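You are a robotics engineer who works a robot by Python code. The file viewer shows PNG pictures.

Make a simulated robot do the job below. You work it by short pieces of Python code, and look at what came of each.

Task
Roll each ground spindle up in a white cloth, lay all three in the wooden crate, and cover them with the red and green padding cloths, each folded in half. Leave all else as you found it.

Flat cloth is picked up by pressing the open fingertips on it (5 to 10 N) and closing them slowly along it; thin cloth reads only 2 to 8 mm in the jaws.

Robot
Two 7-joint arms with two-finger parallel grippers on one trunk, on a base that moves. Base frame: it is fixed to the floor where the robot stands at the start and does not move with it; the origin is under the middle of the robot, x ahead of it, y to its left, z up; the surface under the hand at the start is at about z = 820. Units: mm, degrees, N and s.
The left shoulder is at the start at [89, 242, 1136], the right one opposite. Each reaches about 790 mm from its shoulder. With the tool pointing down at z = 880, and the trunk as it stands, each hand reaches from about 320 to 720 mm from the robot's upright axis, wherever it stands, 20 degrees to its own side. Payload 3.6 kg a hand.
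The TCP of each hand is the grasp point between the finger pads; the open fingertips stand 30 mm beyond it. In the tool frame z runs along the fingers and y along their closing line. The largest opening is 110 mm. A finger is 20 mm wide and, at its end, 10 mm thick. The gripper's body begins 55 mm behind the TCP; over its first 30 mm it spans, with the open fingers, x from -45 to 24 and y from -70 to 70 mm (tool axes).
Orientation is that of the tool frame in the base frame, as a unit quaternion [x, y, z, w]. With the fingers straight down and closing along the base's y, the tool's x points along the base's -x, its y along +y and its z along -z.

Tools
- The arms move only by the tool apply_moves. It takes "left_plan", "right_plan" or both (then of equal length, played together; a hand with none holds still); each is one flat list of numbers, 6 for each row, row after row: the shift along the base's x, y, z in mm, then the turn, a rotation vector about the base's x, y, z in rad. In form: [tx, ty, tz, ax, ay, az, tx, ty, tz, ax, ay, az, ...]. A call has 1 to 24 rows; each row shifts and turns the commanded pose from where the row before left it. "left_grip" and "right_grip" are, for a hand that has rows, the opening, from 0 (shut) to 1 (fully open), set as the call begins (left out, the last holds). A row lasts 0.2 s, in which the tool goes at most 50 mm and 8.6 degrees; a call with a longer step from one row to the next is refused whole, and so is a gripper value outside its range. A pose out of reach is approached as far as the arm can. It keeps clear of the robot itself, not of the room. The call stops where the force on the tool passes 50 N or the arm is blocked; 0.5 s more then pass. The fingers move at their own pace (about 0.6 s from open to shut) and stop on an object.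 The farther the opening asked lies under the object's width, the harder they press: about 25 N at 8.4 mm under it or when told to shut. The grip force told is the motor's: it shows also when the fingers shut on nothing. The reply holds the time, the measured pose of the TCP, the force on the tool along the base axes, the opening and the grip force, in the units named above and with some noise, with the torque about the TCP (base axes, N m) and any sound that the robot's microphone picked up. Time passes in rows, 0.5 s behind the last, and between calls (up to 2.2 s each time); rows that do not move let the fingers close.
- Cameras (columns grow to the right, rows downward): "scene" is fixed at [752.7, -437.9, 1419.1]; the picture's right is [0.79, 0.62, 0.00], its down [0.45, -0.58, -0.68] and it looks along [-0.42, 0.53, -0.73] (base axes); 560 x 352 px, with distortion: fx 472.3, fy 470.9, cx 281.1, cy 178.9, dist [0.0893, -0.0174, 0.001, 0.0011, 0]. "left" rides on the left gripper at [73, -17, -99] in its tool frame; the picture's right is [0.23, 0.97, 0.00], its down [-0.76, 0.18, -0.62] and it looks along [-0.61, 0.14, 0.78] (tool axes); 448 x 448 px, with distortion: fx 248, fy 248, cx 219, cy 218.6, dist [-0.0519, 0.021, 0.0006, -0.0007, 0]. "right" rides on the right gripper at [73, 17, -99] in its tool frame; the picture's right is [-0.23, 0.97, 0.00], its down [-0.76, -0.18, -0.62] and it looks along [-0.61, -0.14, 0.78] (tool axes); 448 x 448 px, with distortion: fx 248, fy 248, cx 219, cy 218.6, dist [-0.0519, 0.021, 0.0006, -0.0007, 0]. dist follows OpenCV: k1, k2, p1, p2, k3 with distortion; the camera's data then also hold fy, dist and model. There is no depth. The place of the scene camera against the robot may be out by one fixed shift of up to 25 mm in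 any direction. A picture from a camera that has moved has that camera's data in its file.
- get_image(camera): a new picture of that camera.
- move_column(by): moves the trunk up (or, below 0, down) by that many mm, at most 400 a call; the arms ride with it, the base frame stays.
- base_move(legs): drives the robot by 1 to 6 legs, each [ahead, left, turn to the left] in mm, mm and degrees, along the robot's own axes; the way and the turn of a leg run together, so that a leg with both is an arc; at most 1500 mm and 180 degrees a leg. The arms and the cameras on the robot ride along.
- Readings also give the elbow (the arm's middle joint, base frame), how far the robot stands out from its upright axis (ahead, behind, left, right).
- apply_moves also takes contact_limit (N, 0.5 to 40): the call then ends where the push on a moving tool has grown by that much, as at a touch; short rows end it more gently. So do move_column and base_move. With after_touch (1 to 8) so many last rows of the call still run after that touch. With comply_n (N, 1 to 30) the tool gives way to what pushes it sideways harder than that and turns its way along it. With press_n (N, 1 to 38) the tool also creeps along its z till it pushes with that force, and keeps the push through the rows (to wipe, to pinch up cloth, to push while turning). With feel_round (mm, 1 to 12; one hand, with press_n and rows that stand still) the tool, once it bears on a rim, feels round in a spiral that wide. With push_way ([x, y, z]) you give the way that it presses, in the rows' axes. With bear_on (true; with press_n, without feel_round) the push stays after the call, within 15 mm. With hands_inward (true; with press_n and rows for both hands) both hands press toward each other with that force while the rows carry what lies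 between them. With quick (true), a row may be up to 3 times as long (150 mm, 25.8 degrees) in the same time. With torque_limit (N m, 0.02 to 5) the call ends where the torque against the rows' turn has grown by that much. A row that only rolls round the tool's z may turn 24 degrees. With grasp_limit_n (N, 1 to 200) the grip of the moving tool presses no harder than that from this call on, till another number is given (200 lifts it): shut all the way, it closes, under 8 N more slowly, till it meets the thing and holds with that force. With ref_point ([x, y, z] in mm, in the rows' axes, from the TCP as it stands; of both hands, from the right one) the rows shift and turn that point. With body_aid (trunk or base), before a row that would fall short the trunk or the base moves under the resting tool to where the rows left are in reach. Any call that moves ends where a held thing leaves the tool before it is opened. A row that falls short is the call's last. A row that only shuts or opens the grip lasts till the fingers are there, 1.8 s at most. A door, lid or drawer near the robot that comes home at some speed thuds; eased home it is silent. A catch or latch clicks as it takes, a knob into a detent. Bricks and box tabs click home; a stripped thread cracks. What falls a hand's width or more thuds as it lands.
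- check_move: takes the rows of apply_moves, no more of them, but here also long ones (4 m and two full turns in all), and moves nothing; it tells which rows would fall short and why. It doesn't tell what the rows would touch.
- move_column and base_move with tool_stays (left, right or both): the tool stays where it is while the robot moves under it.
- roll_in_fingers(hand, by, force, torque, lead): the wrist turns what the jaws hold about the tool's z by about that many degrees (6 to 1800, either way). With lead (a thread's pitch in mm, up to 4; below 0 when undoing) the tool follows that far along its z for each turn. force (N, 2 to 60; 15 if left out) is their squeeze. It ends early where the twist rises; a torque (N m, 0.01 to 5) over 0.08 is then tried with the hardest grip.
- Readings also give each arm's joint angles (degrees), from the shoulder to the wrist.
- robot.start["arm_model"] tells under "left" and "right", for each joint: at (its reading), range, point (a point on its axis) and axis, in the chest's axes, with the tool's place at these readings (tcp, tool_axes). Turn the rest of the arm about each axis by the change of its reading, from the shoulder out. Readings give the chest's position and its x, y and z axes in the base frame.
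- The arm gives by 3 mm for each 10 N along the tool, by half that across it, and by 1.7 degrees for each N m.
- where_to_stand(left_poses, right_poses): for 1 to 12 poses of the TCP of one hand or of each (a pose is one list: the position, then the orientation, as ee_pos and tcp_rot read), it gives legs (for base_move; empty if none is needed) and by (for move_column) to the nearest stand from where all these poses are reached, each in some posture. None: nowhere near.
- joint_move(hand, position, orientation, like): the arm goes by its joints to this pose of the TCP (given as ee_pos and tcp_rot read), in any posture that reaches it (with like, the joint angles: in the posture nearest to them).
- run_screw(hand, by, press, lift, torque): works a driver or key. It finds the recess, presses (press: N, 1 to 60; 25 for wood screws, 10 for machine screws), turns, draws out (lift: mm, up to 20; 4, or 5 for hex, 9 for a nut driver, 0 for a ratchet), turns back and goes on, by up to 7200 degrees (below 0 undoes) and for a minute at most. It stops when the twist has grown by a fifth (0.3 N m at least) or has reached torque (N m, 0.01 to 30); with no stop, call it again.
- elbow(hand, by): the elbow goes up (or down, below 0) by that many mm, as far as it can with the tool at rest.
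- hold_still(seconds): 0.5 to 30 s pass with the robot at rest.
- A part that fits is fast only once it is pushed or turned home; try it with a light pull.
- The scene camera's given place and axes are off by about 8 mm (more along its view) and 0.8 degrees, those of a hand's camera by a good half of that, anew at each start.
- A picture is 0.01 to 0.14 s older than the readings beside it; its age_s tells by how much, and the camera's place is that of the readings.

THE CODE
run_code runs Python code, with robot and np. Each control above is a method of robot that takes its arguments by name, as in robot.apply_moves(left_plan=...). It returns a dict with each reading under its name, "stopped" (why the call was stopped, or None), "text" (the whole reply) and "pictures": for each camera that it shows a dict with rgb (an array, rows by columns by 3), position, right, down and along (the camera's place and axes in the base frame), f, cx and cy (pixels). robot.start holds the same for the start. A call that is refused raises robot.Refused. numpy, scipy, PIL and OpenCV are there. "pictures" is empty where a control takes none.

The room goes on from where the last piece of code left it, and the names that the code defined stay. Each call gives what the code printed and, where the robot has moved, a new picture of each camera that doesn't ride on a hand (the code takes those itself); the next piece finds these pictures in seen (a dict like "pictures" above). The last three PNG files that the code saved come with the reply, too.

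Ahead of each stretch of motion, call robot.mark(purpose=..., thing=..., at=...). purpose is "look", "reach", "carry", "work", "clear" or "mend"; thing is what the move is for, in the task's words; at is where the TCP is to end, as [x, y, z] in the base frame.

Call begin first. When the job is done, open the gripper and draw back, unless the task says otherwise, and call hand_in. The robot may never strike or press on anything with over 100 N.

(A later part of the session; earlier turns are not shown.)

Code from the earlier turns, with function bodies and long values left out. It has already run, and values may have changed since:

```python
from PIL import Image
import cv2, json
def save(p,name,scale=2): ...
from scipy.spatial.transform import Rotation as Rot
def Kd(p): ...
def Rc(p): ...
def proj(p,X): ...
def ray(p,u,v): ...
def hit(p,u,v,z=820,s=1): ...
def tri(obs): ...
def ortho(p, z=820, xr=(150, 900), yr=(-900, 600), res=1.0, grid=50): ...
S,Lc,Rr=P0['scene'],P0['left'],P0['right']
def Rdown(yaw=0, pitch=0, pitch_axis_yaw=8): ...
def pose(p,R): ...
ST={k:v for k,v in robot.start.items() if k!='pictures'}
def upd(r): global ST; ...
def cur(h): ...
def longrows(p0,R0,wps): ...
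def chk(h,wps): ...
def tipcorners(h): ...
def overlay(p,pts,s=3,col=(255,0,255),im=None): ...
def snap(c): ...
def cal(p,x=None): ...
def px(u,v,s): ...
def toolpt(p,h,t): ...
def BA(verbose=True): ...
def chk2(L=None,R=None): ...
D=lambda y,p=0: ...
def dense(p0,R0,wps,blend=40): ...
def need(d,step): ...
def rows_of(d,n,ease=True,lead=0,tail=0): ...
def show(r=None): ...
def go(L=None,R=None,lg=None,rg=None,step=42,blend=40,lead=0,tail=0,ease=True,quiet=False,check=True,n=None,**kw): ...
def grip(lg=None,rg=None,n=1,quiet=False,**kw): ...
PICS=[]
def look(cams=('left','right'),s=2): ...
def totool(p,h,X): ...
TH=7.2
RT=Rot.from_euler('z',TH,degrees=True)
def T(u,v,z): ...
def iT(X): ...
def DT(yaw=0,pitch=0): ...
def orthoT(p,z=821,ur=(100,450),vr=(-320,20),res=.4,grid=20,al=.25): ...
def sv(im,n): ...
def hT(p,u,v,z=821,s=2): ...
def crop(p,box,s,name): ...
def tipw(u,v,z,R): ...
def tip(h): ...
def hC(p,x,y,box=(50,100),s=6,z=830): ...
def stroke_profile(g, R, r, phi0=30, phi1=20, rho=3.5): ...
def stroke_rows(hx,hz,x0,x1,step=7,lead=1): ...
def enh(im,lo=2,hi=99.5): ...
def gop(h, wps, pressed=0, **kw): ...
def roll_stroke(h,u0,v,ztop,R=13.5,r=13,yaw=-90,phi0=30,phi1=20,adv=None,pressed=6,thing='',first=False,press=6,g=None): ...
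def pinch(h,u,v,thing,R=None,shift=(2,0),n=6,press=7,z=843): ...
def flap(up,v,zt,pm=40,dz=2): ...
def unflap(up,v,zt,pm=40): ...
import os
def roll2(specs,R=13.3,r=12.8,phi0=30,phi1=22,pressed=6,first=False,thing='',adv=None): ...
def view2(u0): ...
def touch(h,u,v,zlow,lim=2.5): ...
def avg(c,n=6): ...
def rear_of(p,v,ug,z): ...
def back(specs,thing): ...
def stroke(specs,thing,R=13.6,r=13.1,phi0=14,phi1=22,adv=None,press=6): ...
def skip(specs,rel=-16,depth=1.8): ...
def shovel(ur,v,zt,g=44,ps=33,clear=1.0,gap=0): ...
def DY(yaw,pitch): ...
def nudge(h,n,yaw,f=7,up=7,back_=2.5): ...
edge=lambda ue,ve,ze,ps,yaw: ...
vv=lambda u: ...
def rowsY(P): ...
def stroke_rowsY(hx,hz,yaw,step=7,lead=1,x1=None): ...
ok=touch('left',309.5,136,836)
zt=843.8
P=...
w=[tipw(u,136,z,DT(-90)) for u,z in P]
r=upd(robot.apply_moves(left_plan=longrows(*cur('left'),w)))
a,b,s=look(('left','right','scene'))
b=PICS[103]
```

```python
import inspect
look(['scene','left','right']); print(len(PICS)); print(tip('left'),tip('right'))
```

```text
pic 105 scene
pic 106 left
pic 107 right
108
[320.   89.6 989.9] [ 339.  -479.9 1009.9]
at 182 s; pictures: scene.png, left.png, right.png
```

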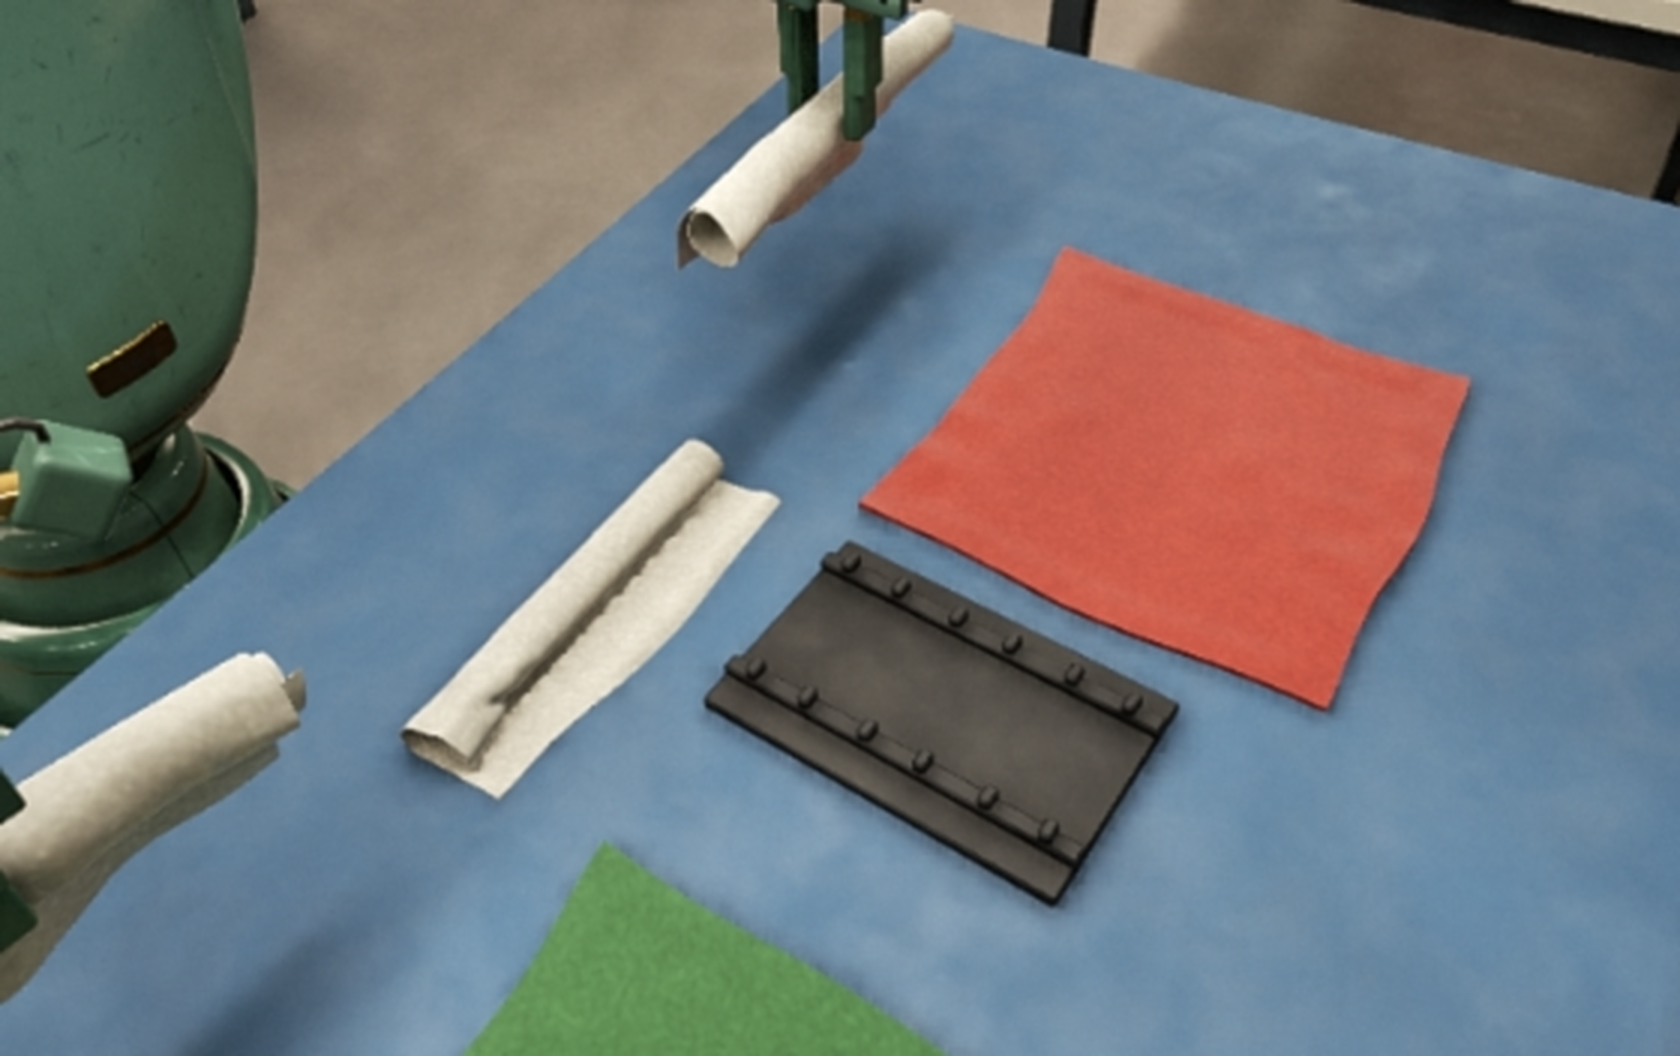

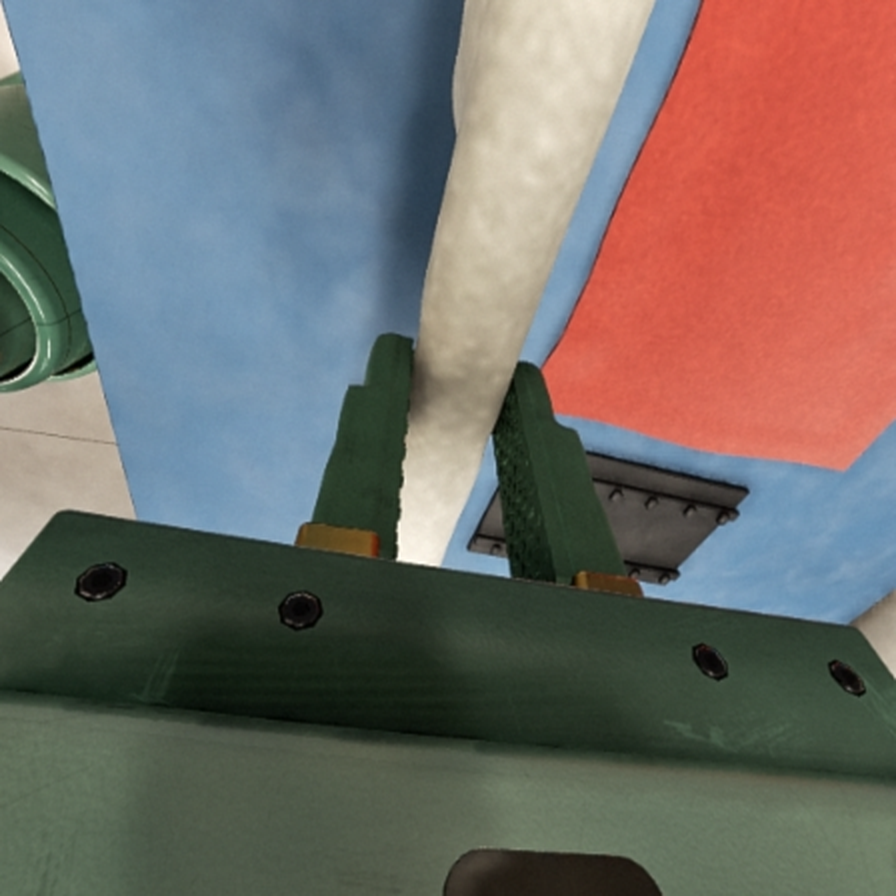

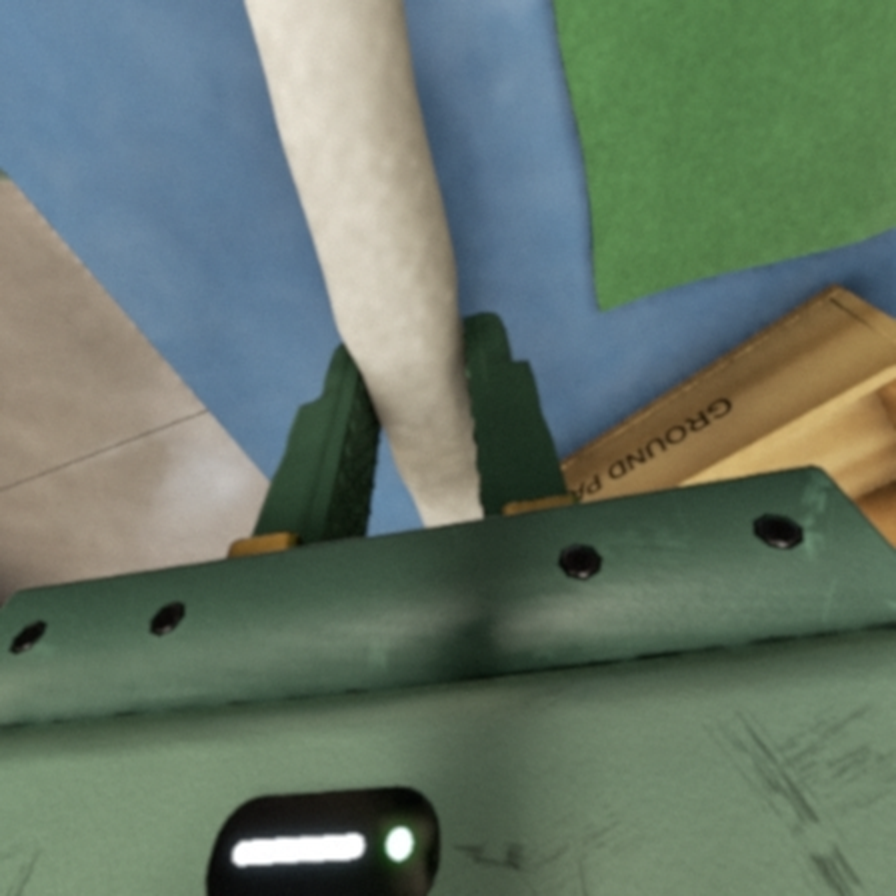

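```python
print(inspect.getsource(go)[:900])
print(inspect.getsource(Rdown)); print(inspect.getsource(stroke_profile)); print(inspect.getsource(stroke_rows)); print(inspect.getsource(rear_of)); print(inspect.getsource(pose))
show()
for k in ['stands out','trunk travel left (down, up)','chest position','chest axes',"left joints allow a turn about the tool's z of","right joints allow a turn about the tool's z of",'left_elbow','right_elbow']: print(k,ST[k])
for h in ('left','right'):
    print(h,[(j['at'],j['range']) for j in robot.start['arm_model'][h]['joints']] if 'joints' in robot.start['arm_model'][h] else robot.start['arm_model'][h])
```

```text
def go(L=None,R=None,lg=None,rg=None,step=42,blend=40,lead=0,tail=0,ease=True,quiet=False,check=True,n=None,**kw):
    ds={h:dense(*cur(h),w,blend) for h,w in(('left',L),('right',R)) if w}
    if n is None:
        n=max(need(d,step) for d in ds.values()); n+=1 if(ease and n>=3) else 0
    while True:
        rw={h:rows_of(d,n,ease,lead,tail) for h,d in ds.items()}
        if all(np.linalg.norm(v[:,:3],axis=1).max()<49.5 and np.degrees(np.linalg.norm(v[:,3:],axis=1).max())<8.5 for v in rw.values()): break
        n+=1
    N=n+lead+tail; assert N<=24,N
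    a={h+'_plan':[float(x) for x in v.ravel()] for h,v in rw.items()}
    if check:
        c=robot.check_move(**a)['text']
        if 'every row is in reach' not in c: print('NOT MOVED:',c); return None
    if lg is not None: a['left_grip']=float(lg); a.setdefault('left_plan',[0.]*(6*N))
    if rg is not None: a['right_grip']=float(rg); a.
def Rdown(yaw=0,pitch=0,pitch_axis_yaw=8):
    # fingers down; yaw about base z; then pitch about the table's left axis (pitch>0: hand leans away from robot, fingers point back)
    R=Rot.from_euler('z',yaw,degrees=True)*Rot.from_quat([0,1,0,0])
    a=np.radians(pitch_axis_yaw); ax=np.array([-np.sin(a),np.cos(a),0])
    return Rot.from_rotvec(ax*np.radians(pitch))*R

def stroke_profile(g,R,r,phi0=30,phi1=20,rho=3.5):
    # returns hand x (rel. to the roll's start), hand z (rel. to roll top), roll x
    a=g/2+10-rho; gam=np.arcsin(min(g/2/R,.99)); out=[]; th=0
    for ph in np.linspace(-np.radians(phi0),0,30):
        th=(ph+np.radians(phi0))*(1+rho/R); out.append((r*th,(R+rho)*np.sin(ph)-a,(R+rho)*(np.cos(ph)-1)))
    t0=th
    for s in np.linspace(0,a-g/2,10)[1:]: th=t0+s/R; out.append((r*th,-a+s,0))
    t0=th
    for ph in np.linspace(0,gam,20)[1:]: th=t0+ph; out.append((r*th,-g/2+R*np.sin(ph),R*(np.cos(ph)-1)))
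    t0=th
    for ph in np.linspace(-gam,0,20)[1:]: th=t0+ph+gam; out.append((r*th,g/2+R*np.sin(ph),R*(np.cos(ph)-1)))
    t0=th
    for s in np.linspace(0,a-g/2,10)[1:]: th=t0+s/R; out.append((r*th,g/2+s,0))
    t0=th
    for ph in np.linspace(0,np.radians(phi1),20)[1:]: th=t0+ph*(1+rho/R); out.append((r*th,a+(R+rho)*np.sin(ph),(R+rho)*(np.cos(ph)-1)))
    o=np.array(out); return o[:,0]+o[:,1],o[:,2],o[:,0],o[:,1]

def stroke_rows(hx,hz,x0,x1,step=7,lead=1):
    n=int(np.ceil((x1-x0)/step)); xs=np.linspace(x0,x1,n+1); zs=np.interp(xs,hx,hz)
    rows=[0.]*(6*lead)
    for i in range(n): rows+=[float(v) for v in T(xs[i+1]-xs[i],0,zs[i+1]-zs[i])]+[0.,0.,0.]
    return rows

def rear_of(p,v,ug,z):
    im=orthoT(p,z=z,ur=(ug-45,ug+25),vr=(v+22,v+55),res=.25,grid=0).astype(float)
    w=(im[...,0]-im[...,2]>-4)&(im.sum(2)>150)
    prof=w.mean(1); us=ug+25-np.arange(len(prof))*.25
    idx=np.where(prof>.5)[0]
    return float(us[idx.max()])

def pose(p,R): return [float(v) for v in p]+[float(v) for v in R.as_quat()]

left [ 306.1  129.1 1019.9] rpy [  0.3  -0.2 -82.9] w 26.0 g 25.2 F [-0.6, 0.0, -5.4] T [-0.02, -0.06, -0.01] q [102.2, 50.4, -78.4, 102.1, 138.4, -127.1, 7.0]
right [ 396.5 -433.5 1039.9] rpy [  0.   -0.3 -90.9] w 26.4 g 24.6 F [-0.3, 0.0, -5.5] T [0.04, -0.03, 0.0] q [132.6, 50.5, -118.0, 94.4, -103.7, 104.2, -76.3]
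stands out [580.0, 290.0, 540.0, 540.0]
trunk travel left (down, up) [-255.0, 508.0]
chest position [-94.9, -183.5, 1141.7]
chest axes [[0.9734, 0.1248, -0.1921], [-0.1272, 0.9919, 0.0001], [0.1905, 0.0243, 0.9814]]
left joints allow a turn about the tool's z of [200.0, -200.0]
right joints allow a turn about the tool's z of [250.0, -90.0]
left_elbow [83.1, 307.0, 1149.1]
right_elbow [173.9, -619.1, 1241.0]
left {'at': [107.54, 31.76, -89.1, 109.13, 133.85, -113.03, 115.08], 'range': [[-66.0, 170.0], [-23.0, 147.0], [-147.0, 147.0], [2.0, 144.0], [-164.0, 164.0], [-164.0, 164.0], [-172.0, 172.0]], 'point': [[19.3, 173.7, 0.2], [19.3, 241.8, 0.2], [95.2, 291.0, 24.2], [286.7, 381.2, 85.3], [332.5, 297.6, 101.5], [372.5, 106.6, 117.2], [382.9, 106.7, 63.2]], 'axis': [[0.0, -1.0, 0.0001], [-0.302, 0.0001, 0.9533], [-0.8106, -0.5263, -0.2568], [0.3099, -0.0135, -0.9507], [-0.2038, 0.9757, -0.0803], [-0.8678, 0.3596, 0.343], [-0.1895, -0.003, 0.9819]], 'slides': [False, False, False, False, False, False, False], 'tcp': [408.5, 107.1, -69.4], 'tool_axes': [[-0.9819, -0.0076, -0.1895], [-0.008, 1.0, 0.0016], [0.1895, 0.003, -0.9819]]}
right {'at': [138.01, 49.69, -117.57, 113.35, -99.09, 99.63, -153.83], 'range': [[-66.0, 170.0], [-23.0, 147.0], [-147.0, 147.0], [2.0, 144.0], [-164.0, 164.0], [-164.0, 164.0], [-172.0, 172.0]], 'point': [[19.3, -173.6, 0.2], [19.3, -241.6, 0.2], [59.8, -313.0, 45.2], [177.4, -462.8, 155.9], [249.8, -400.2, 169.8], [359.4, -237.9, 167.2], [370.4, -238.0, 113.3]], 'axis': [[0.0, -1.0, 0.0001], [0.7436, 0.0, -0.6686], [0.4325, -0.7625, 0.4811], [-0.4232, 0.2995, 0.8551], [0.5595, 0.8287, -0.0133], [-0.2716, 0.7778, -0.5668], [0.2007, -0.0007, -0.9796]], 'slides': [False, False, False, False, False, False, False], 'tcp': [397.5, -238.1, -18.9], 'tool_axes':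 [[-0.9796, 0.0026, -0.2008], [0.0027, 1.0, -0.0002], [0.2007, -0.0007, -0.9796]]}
at 182 s; pictures: none, as the robot has not moved
```

```python
p,_=cur('right')
robot.mark(purpose='carry',thing='rolled spindles to the wooden crate',at=(p+T(0,-250,0)).tolist())
r=upd(robot.base_move(legs=[[0,-250,0]])); show(r)
look(['left','right']); print(tip('left'),tip('right'))
sv(orthoT(PICS[-1],z=893,ur=(150,700),vr=(-1050,-580),res=.6),'o.png')
```

```text
left [ 339.2 -126.  1020.1] rpy [  0.3  -0.2 -83.1] w 26.0 g 25.6 F [-0.4, 0.1, -5.7] T [-0.02, -0.05, 0.0] q [102.3, 50.4, -78.4, 102.1, 138.4, -127.2, 7.1]
right [ 427.8 -688.7 1040.3] rpy [  0.   -0.3 -91.1] w 26.4 g 24.9 F [0.1, 0.2, -5.3] T [0.03, 0.01, 0.0] q [132.6, 50.5, -118.0, 94.3, -103.7, 104.2, -76.2]
t 190.5 stopped None base [-132.6, -446.5, 7.4]
pic 108 left
pic 109 right
[ 320.9 -167.6  990.1] [ 338.1 -737.1 1010.3]
at 191 s; pictures: scene, left.png, right.png, o.png
```

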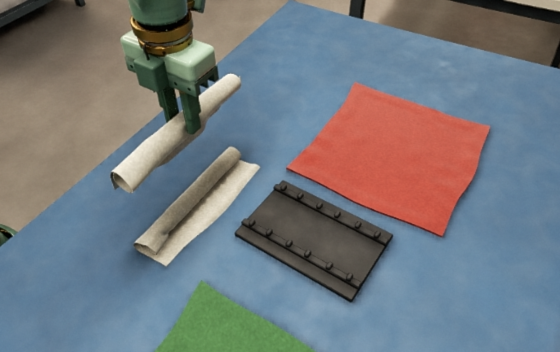

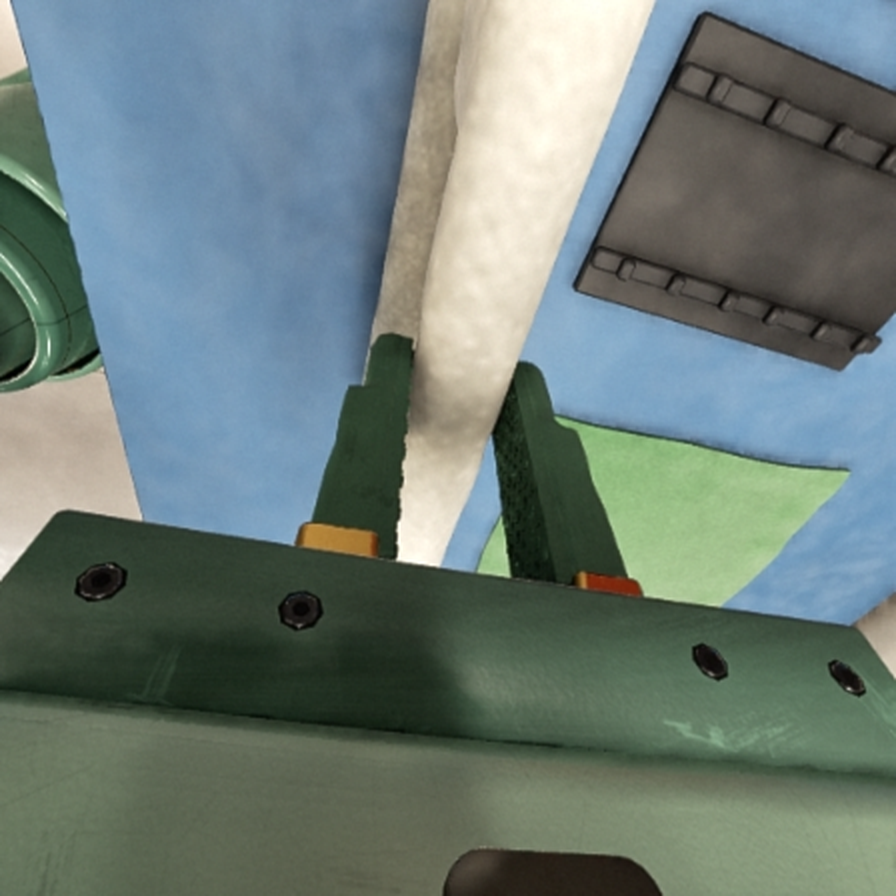

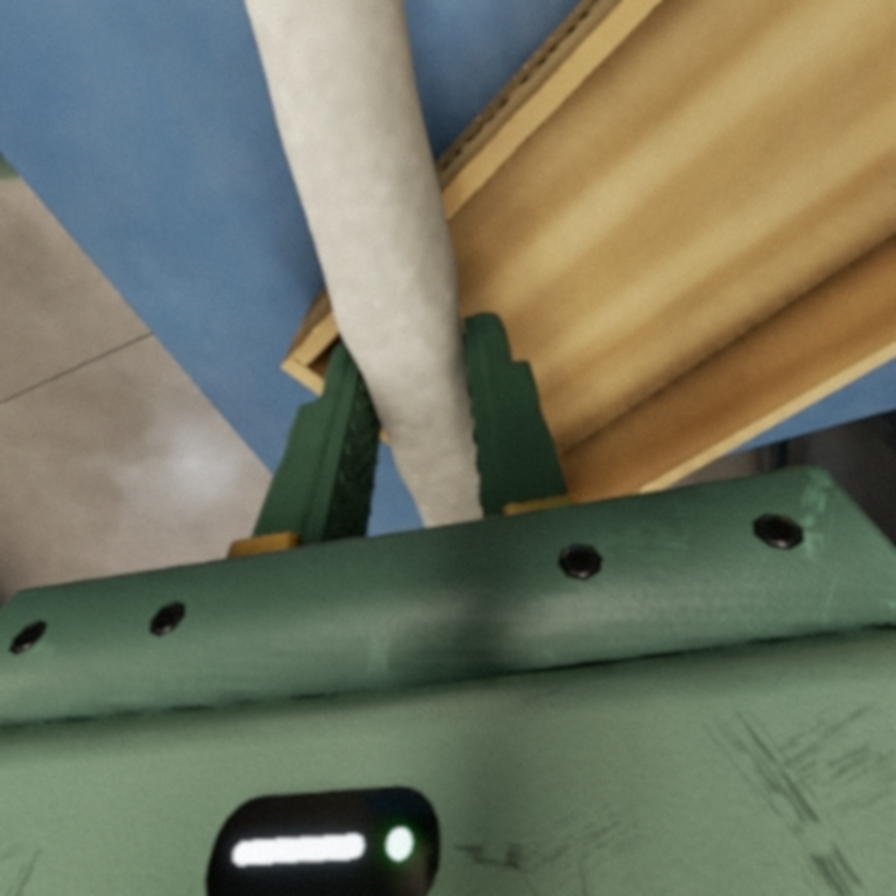

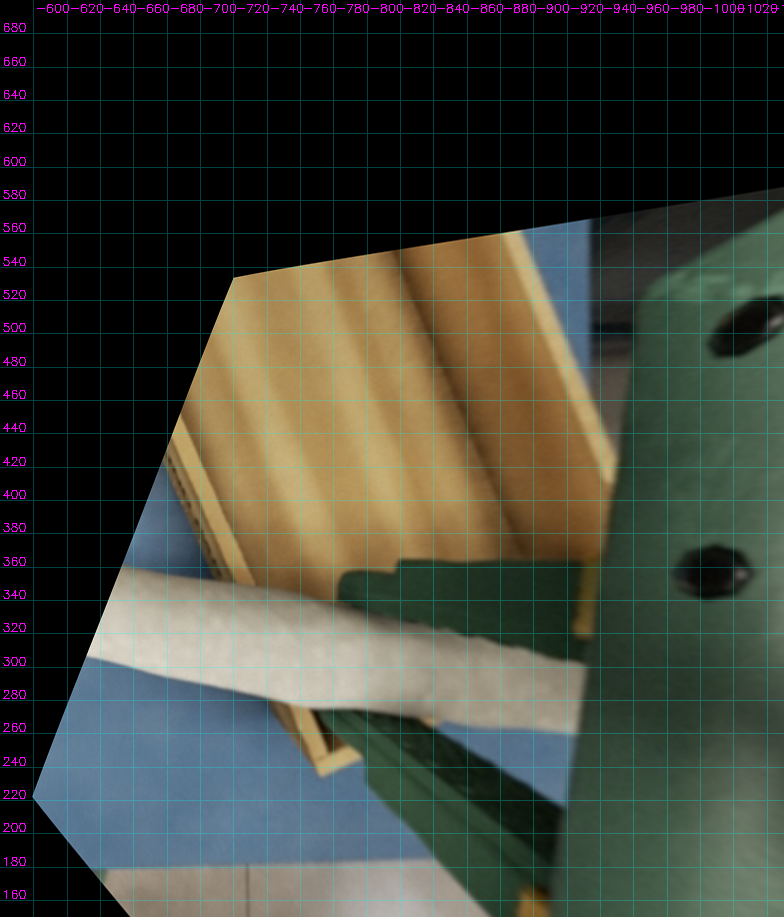

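```python
p7,p9=PICS[107],PICS[109]
crop(p7,(260,120,448,290),6,'a.png'); crop(p9,(200,0,448,260),4,'b.png'); crop(p9,(130,130,230,230),8,'c.png')
print('rack corner', hT(PICS[108],575,291,821), hT(PICS[108],703,13,825))
print('green far-left', hT(PICS[108],849,470,821))
```

```text
rack corner [ 407.9 -192.2  821. ] [412.2 -54.5 825. ]
green far-left [ 690.5 -282.   821. ]
at 191 s; pictures: a.png, b.png, c.png
```

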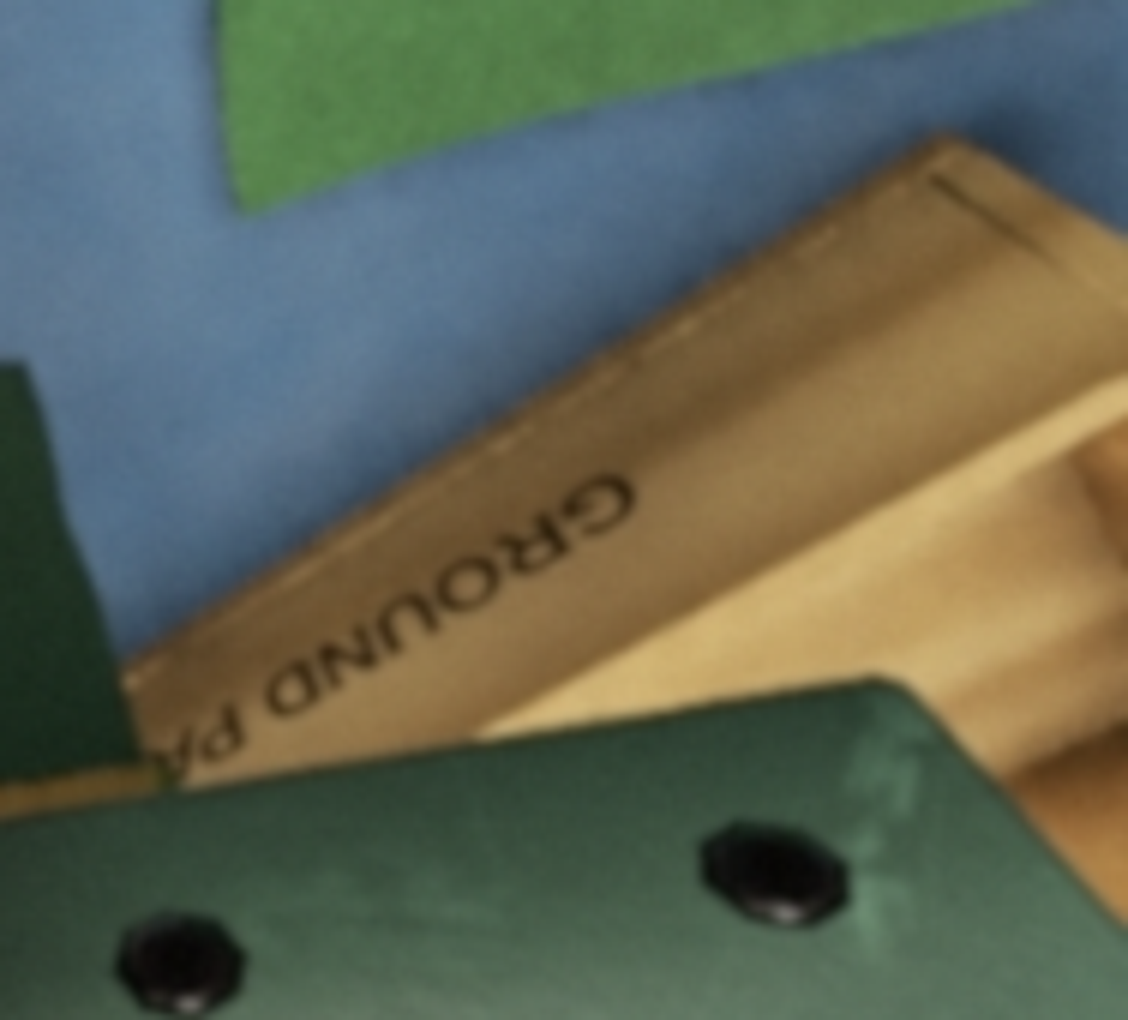

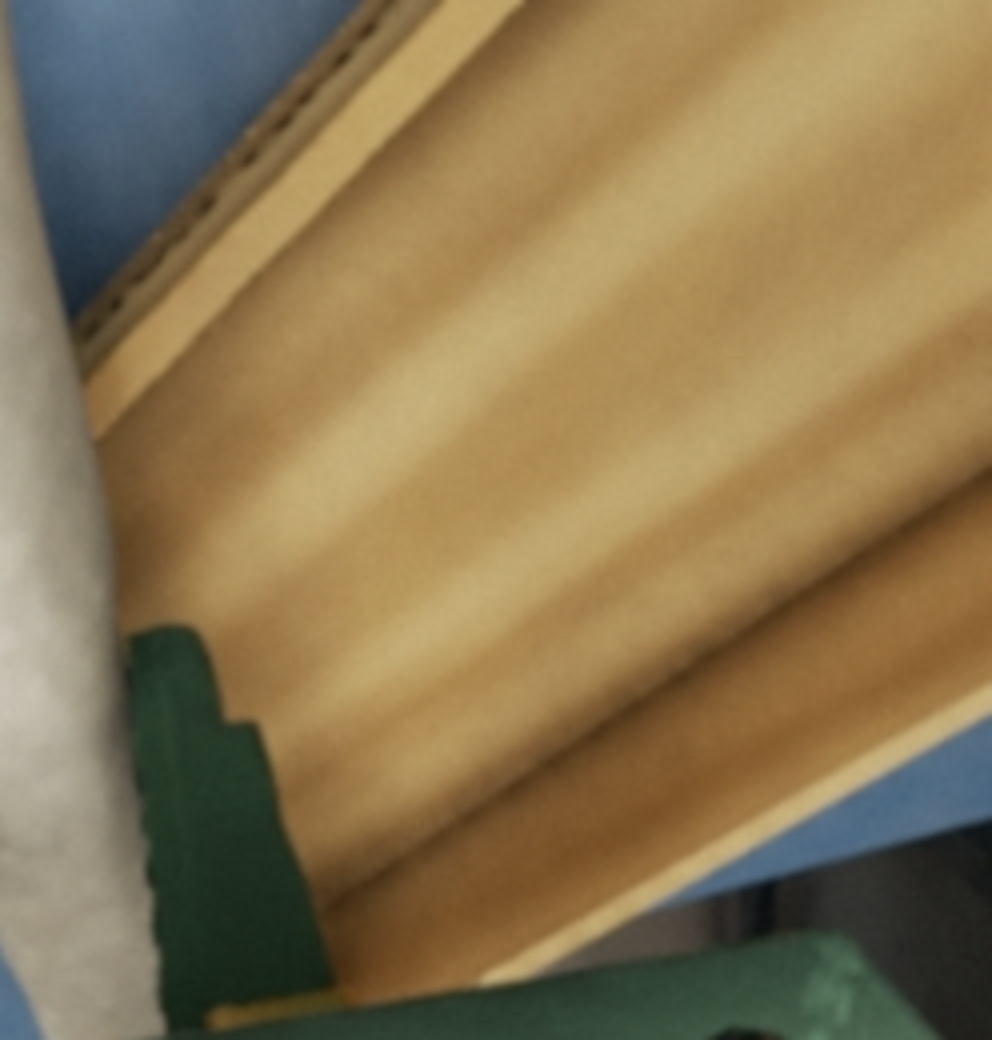

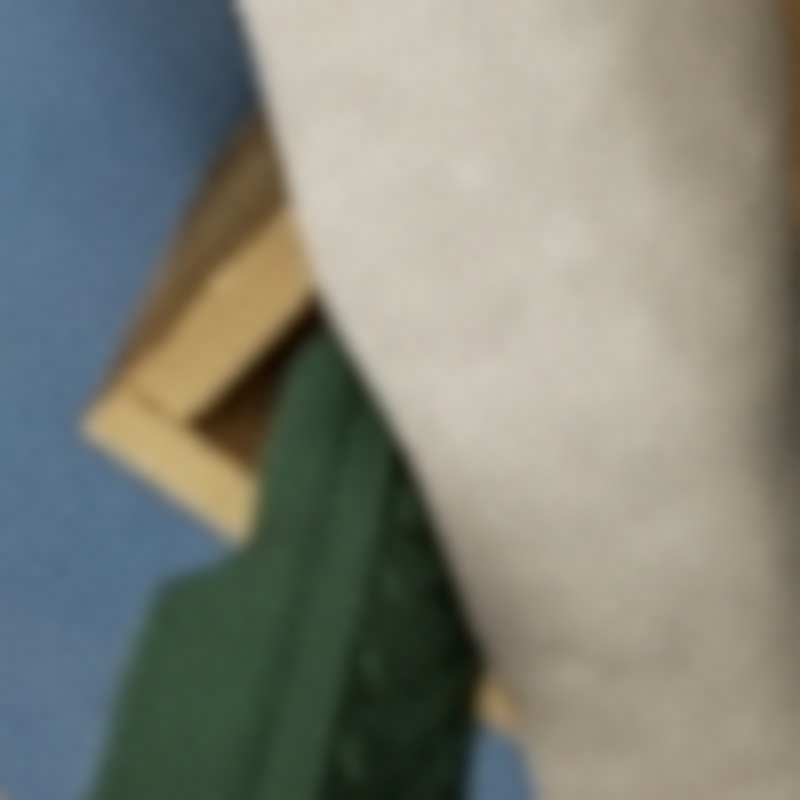

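```python
from scipy.optimize import least_squares
def px(off,s,x,y): return np.array([off[0]+(x+.5)/s-.5, off[1]+(y+.5)/s-.5])
A_=lambda x,y:px((260,120),6,x,y); B_=lambda x,y:px((200,0),4,x,y); C_=lambda x,y:px((130,130),8,x,y)
ZT=822.
def cw(x,a,b,z):
    u0,v0,an=x[:3]; c,s=np.cos(np.radians(an)),np.sin(np.radians(an))
    return T(u0+a*c+b*s,v0+a*s-b*c,z)
def lines(x):
    L,W,H,t,f=x[3:8]
    return dict(lbo=((0,0,ZT),(L,0,ZT)),lto=((0,0,ZT+H),(L,0,ZT+H)),lti=((0,t,ZT+H),(L,t,ZT+H)),rfi=((0,W-t,ZT+f),(L,W-t,ZT+f)),
      rti=((0,W-t,ZT+H),(L,W-t,ZT+H)),rto=((0,W,ZT+H),(L,W,ZT+H)),flv=((L,0,ZT),(L,0,ZT+H)),nto=((0,0,ZT+H),(0,W,ZT+H)),nti=((t,0,ZT+H),(t,W,ZT+H)),nlv=((0,0,ZT),(0,0,ZT+H)),
      fti=((L-t,0,ZT+H),(L-t,W,ZT+H)),fto=((L,0,ZT+H),(L,W,ZT+H)),ffi=((L-t,0,ZT+f),(L-t,W,ZT+f)),lfi=((0,t,ZT+f),(L,t,ZT+f)),nfi=((t,0,ZT+f),(t,W,ZT+f)))
OBS=[(107,'lbo',A_(130,660)),(107,'lbo',A_(600,355)),(107,'lbo',A_(940,132)),(107,'flv',A_(940,132)),(107,'flv',A_(1127,238)),(107,'lto',A_(480,730)),(107,'lto',A_(1125,375)),
(109,'lbo',B_(360,0)),(109,'lbo',B_(75,320)),(109,'lto',B_(445,0)),(109,'lto',B_(85,385)),(109,'lti',B_(525,0)),(109,'lti',B_(98,440)),
(109,'rfi',B_(990,462)),(109,'rfi',B_(325,905)),(109,'rti',B_(990,680)),(109,'rti',B_(480,978)),(109,'rto',B_(990,716)),(109,'rto',B_(690,893)),
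(109,'lto',C_(80,430)),(109,'nto',C_(80,430)),(109,'nto',C_(245,550)),(109,'nto',C_(520,742)),(109,'nti',C_(192,422)),(109,'lti',C_(192,422)),(109,'nlv',C_(185,205))]
def res(x):
    Ls=lines(x); o=[]
    for i,k,q in OBS:
        p=cal(PICS[i]); w=ray(p,*q); c=np.array(p['position']); a,b=[cw(x,*e) for e in Ls[k]]
        n=np.cross(a-c,b-c); o.append(248*w@n/np.linalg.norm(n))
    return np.array(o)
s=least_squares(res,[235,-752,24,360,240,72,10,10]); CX=s.x; print(CX.round(1),res(CX).round(1))
print('centre',iT(cw(CX,CX[3]/2,CX[4]/2,ZT)))
print('table right edge',hT(p9,*(B_(990,820)*2),822),hT(p9,*(B_(690,905)*2),822), 'near edge',hT(p9,25,180,822),hT(p9,270,470,822))
```

```text
[ 240.  -767.    23.8  362.9  231.9   82.    11.2    6.2] [-1.7 -0.8 -0.4  0.1 -0.1 -1.2  0.6 -0.7 -0.3  1.1  1.2 -0.1  0.   0.6
 -0.6 -0.1 -1.   0.3  0.8  0.6  0.2  0.2 -0.6  0.  -0.5  0.1]
centre [ 452.8186118  -799.91783869  822.        ]
table right edge [  627.5 -1010.1   822. ] [  512.6 -1012.2   822. ] near edge [ 124.7 -638.5  822. ] [ 132.9 -884.1  822. ]
at 191 s; pictures: none, as the robot has not moved
```

```python
AN=CX[2]
def Cr(a,b,z): return iT(cw(CX,a,b,z))
def iC(X):
    d=np.array(X[:2])-CX[:2]; c,s=np.cos(np.radians(AN)),np.sin(np.radians(AN)); return np.array([d[0]*c+d[1]*s,d[0]*s-d[1]*c,X[2]]).round(1)
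RCr=DT(AN-180)
def cwp(a,b,z,R=None): return tipw(*Cr(a,b,z),RCr if R is None else R)
print(Cr(181,50,838),Cr(181,92,838),Cr(181,134,838))
print(chk2(R=[cwp(181,80,980),cwp(181,50,838)]))
LP=[pose(*cwp(181,92,836)),pose(*cwp(181,134,836)),pose(*cwp(181,160,960)),pose(*tipw(290,-163,850,DT(-90))),pose(*tipw(360,-163,824,DT(-90)))]
print(robot.where_to_stand(left_poses=LP)['text'])
print(robot.where_to_stand(left_poses=LP[:3])['text'])
print(iT(np.array([*ST['robot x, y, heading'][:2],0])))
```

```text
[ 425.79321651 -739.73846995  838.        ] [ 442.73123551 -778.17157433  838.        ] [ 459.66925451 -816.60467871  838.        ]
every row is in reach
legs: [[150.0, -300.0, 0.0], [0.0, 0.0, -15.0]]
by: 0.0
legs: [[150.0, -300.0, 0.0], [0.0, 0.0, -15.0]]
by: 0.0
[-187.51569818 -426.36002737    0.        ]
at 191 s; pictures: scene
```

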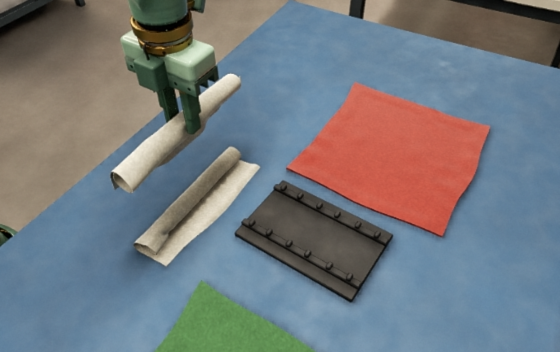

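```python
def base_now():
    x,y,h=ST['robot x, y, heading']; return np.array([x,y,0.]),Rot.from_euler('z',h,degrees=True)
def virt(stand,wps):
    b,Rb=base_now(); n=T(stand[0],stand[1],0); Rn=Rot.from_euler('z',stand[2]+TH,degrees=True); M=Rb*Rn.inv()
    return [(b+M.apply(np.array(p)-n),M*R) for p,R in wps]
def chk_from(stand,L=None,R=None):
    return chk2(L=virt(stand,L) if L else None,R=virt(stand,R) if R else None)
LW=[cwp(181,120,980),cwp(181,92,836),cwp(181,134,836),cwp(181,160,960),tipw(330,-163,960,DT(-90)),tipw(290,-163,850,DT(-90)),tipw(360,-163,824,DT(-90))]
away=[tipw(200,-1000,1050,DT(-120))]
for st in [(-120,-620,0),(-120,-620,-15),(-120,-700,-10),(-60,-560,-10),(-60,-620,0),(-60,-620,-15),(-60,-680,0),(-100,-680,-10),(-140,-700,-10)]:
    b,Rb=base_now()
    t=chk2(L=virt(st,LW),R=[(b+Rb.apply([350,-520,1080]),cur('right')[1])]*len(LW))
    print(st,t[:330].replace('\n',' | '))
```

```text
(-120, -620, 0) left hand would fall short: row 1, 2, 3, 4, 5 (row 1: joint 2 at its end (1 is at the shoulder); short by 68.0 mm and 10.0 degrees; another posture of the arm reaches the last pose; with body_aid the robot looks for a place from which the rows are in reach)
(-120, -620, -15) left hand would fall short: row 4 (row 4: joint 2 at its end (1 is at the shoulder); short by 52.0 mm and 0.0 degrees; another posture of the arm reaches the last pose; with body_aid the robot looks for a place from which the rows are in reach)
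(-120, -700, -10) every row is in reach
(-60, -560, -10) left hand would fall short: row 1, 2, 3, 4, 5 (row 1: joint 2 at its end (1 is at the shoulder); short by 19.0 mm and 3.0 degrees; another posture of the arm reaches the last pose; with body_aid the robot looks for a place from which the rows are in reach)
(-60, -620, 0) left hand would fall short: row 1, 2, 3, 4, 5 (row 1: joint 2 at its end (1 is at the shoulder); short by 28.0 mm and 4.0 degrees; another posture of the arm reaches the last pose; with body_aid the robot looks for a place from which the rows are in reach)
(-60, -620, -15) every row is in reach
(-60, -680, 0) left hand would fall short: row 4 (row 4: joint 2 at its end (1 is at the shoulder); short by 40.0 mm and 0.0 degrees; another posture of the arm reaches the last pose; with body_aid the robot looks for a place from which the rows are in reach)
(-100, -680, -10) every row is in reach
(-140, -700, -10) every row is in reach
at 191 s; pictures: scene
```

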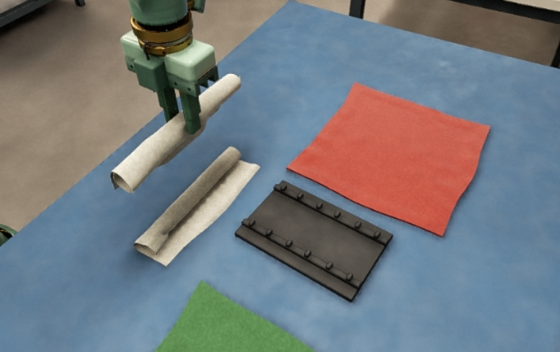

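```python
robot.mark(purpose='carry',thing='rolled spindle into the wooden crate',at=cwp(181,50,839)[0].tolist())
r=go(R=[cwp(178,84,975,DT(AN-176)),cwp(181,84,925)],blend=30)
look(['right']); print(iC(tip('right')))
def orthoC(p,z,ar=(-30,400),br=(-30,260),res=.5,grid=20,al=.2):
    As=np.arange(ar[1],ar[0],-res); Bs=np.arange(br[0],br[1],res); Bg,Ag=np.meshgrid(Bs,As)
    c,s=np.cos(np.radians(AN)),np.sin(np.radians(AN))
    U=CX[0]+Ag*c+Bg*s; V=CX[1]+Ag*s-Bg*c
    uv=proj(cal(p),RT.apply(np.stack([U.ravel(),V.ravel(),np.full(U.size,z)],1))).astype(np.float32)
    im=np.ascontiguousarray(cv2.remap(p['rgb'],uv[:,0].reshape(U.shape),uv[:,1].reshape(U.shape),cv2.INTER_CUBIC))
    if grid:
        ov=im.copy()
        for x in np.arange(np.ceil(ar[0]/grid)*grid,ar[1],grid):
            r=int(round((ar[1]-x)/res)); cv2.line(ov,(0,r),(im.shape[1],r),(0,255,255),1); 
        for y in np.arange(np.ceil(br[0]/grid)*grid,br[1],grid):
            c=int(round((y-br[0])/res)); cv2.line(ov,(c,0),(c,im.shape[0]),(0,255,255),1)
        im=cv2.addWeighted(ov,al,im,1-al,0)
        for x in np.arange(np.ceil(ar[0]/grid)*grid,ar[1],grid):
            r=int(round((ar[1]-x)/res)); cv2.putText(im,str(int(x)),(2,r-2),0,.4,(255,0,255),1)
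        for y in np.arange(np.ceil(br[0]/grid)*grid,br[1],grid):
            c=int(round((y-br[0])/res)); cv2.putText(im,str(int(y)),(c+2,12),0,.4,(255,0,255),1)
    return im
def overlay(p,s=2):
    im=np.ascontiguousarray(np.array(Image.fromarray(p['rgb']).resize((448*s,448*s),Image.BICUBIC)))
    for k,(a,b) in lines(CX).items():
        P=np.array([cw(CX,*(np.array(a)+(np.array(b)-np.array(a))*t)) for t in np.linspace(0,1,25)])
        uv=proj(cal(p),P); ok=(P-np.array(p['position']))@np.array(p['along'])>30
        for q in uv[ok]:
            if abs(q).max()<2000: cv2.circle(im,(int((q[0]+.5)*s),int((q[1]+.5)*s)),2,(255,0,255),-1)
    return im
sv(overlay(PICS[-1]),'o.png')
```

```text
left [ 339.2 -126.2 1020.3] rpy [  0.4  -0.1 -83.1] w 26.0 g 24.8 F [-0.4, 0.3, -5.3] T [-0.05, -0.05, 0.0] q [102.3, 50.4, -78.4, 102.1, 138.4, -127.2, 7.1]
right [ 532.9 -710.   954.7] rpy [ 1.000e-01  1.000e-01 -1.489e+02] w 26.4 g 25.1 F [0.0, -0.2, -5.0] T [0.03, -0.01, 0.01] q [113.3, 38.0, -113.8, 60.8, -103.1, 96.9, -33.9]
t 193.3 stopped None base [-132.6, -446.3, 7.4]
>> right joints allow a turn about the tool's z of: [210.0, -130.0]
pic 110 right
[181.1  84.4 924.7]
at 194 s; pictures: scene, right.png, o.png
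```

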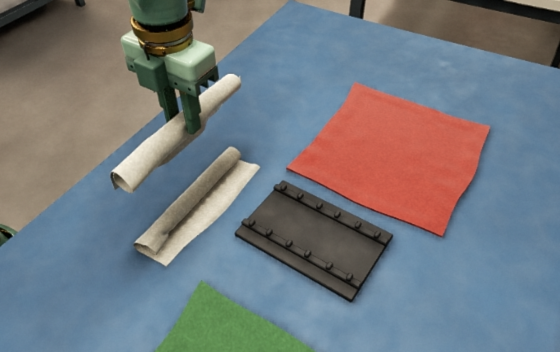

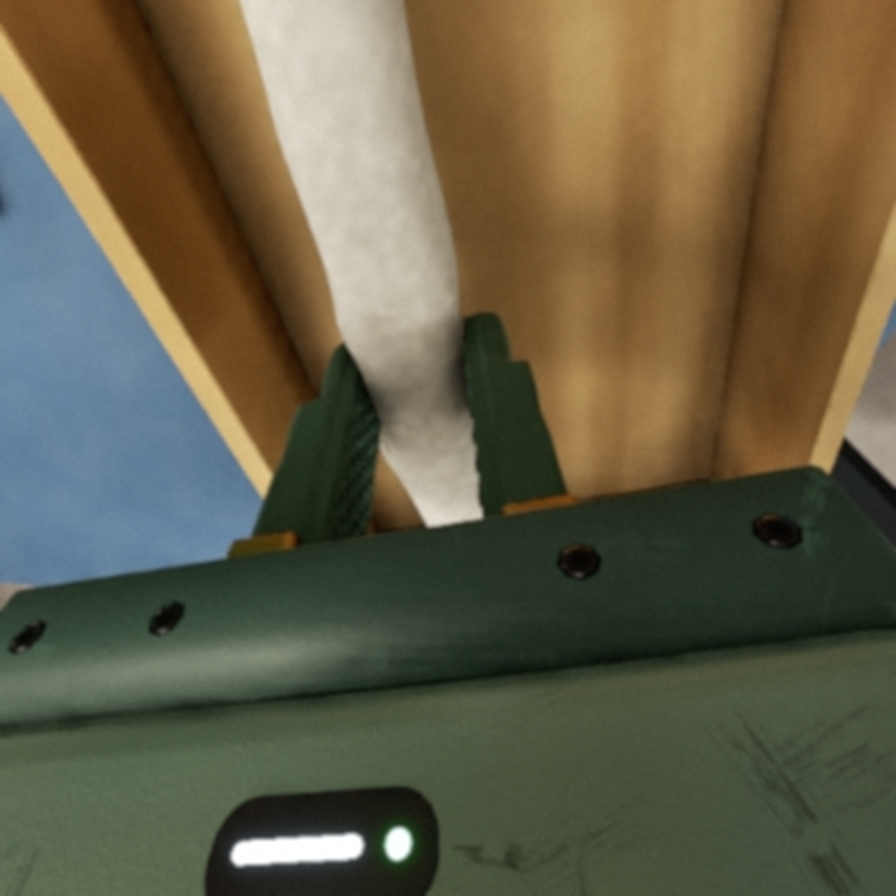

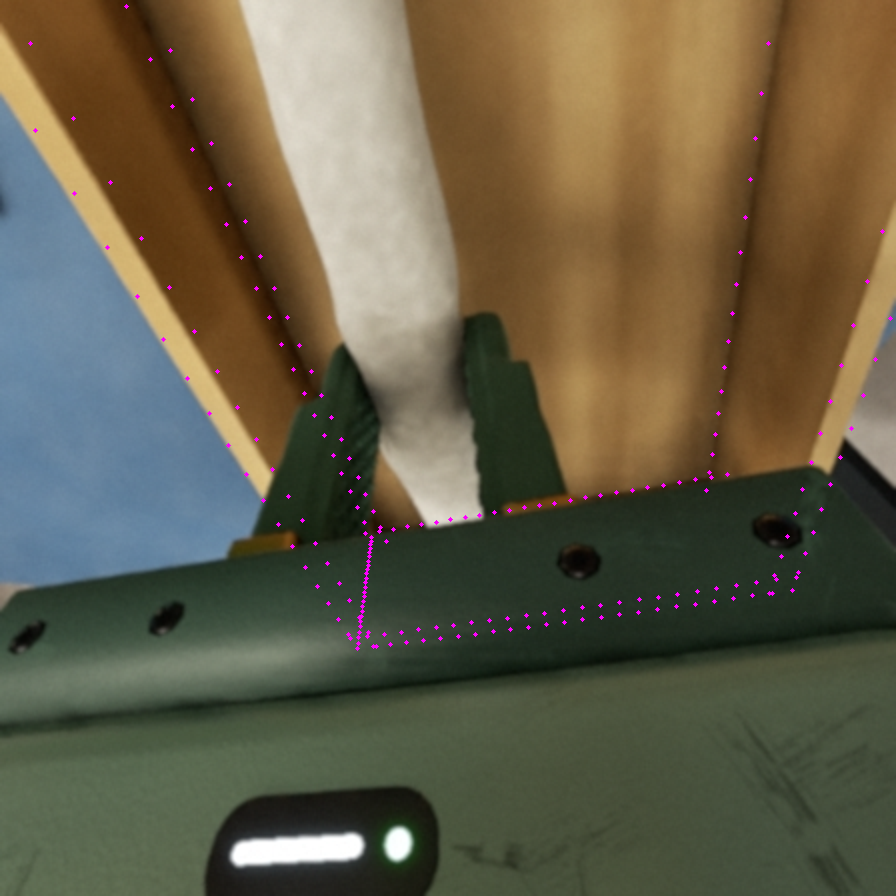

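```python
P2=lambda x,y:px((0,0),2,x,y)
OBS+=[(110,k,P2(*q)) for k,qs in dict(lti=[(0,22),(272,478)],lto=[(0,98),(262,497)],lfi=[(143,0),(312,398)],rfi=[(781,0),(714,478)],rti=[(895,195),(812,463)],rto=[(895,312),(832,472)],nfi=[(660,486),(400,529)]).items() for q in qs]
s=least_squares(res,CX); CX=s.x; AN=CX[2]; print(CX.round(1),res(CX).round(1)); print(iC(tip('right')))
RCr=DT(AN-180)
```

```text
[ 241.5 -766.5   24.   360.9  230.8   83.8   10.5    9.6] [-1.5 -0.4  0.2  0.1 -0.1 -1.9  0.1 -0.2 -0.   1.5  1.2  0.9  0.7 -0.1
 -1.7 -0.5 -1.6  0.2  0.6  0.2  0.5  0.6 -0.1 -0.2 -0.3  0.5 -1.1 -0.
 -1.5  1.9  1.3 -2.6  1.2  1.3 -0.1 -0.2  0.7 -1.1 -0.7 -0.6]
[179.2  85.  924.7]
at 194 s; pictures: none, as the robot has not moved
```

```python
r=go(R=[cwp(180,84,880),cwp(180,62,853)],blend=15,step=22,quiet=True); print(iC(tip('right')),ST['right_wrist_force'])
r=go(R=[cwp(180,53,843),cwp(180,50,838),cwp(180,50,831)],blend=3,step=4,ease=False,contact_limit=4)
print(iC(tip('right'))); look(['right'])
```

```text
[180.6  62.6 853.5] [-0.1, -0.2, -5.6]
left [ 339.1 -126.1 1020.1] rpy [  0.3  -0.2 -83.1] w 26.0 g 25.0 F [-0.3, 0.3, -5.7] T [-0.05, -0.05, -0.01] q [102.3, 50.4, -78.4, 102.1, 138.4, -127.2, 7.1]
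right [ 515.9 -682.2  873.2] rpy [  -0.5   -0.2 -148.9] w 26.4 g 25.1 F [-0.2, 0.4, -3.8] T [-0.02, -0.02, 0.01] q [104.3, 37.7, -111.7, 65.8, -104.2, 87.1, -23.6]
t 196.9 stopped stopped in row 6 (right hand): the force on the tool changed by as much as was asked; the commanded pose now lies on the row's line, as far along as the tool got base [-132.6, -446.3, 7.4]
>> right joints allow a turn about the tool's z of: [200.0, -150.0]
>> stopped in row 6 (right hand): the force on the tool changed by as much as was asked; the commanded pose now lies on the row's line, as far along as the tool got
[178.9  52.1 843.2]
pic 111 right
at 197 s; pictures: scene, right.png
```

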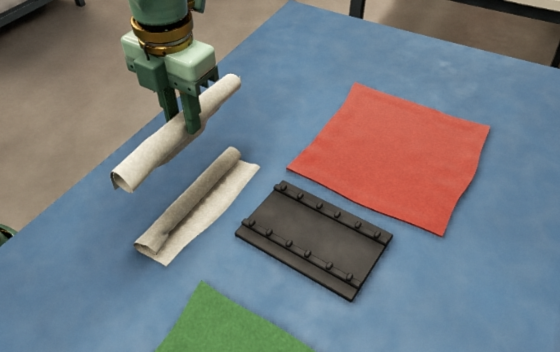

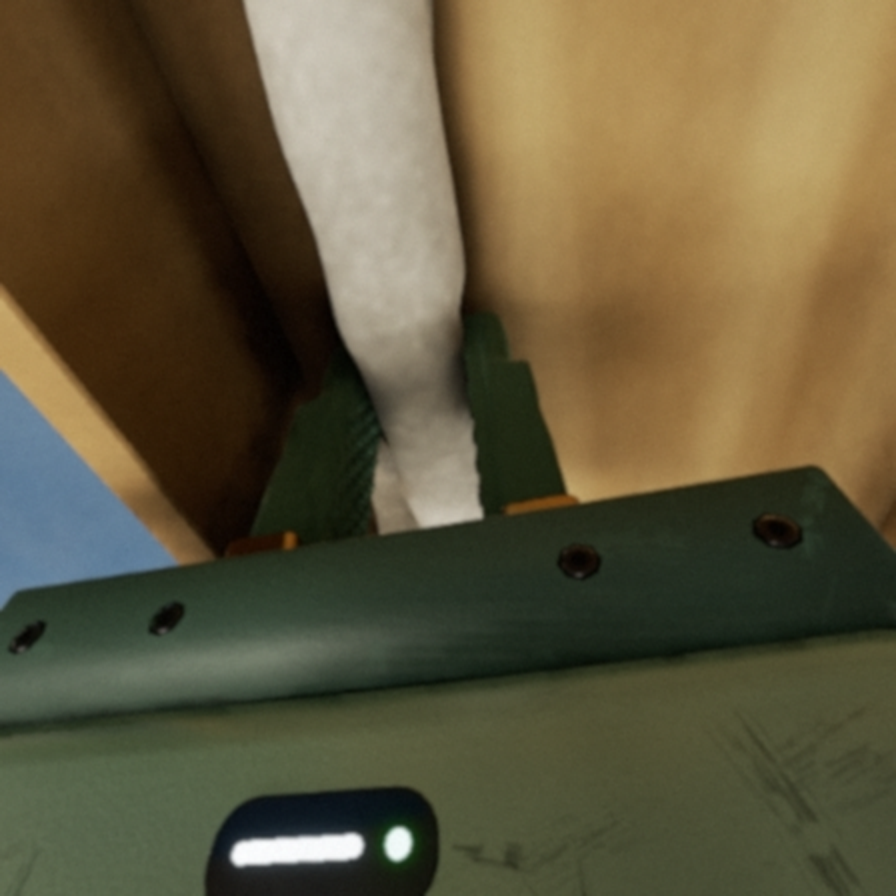

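```python
r=upd(robot.apply_moves(right_plan=[0,0,-1.5,0,0,0])); print(iC(tip('right')),ST['right_wrist_force'])
robot.mark(purpose='clear',thing='rolled spindle in the crate',at=cwp(179,60,960)[0].tolist())
grip(rg=36/110,quiet=True); print(ST['right_gripper_width'],ST['right_wrist_force'])
t=iC(tip('right'))
r=go(R=[cwp(t[0],t[1],885),cwp(175,75,975)],blend=20,step=35,quiet=True)
look(['right']); sv(orthoC(PICS[-1],846),'o.png')
```

```text
[179.2  51.1 842.9] [-0.2, -0.6, -3.0]
36.2 [-0.1, -0.2, 0.3]
pic 112 right
at 200 s; pictures: scene, right.png, o.png
```

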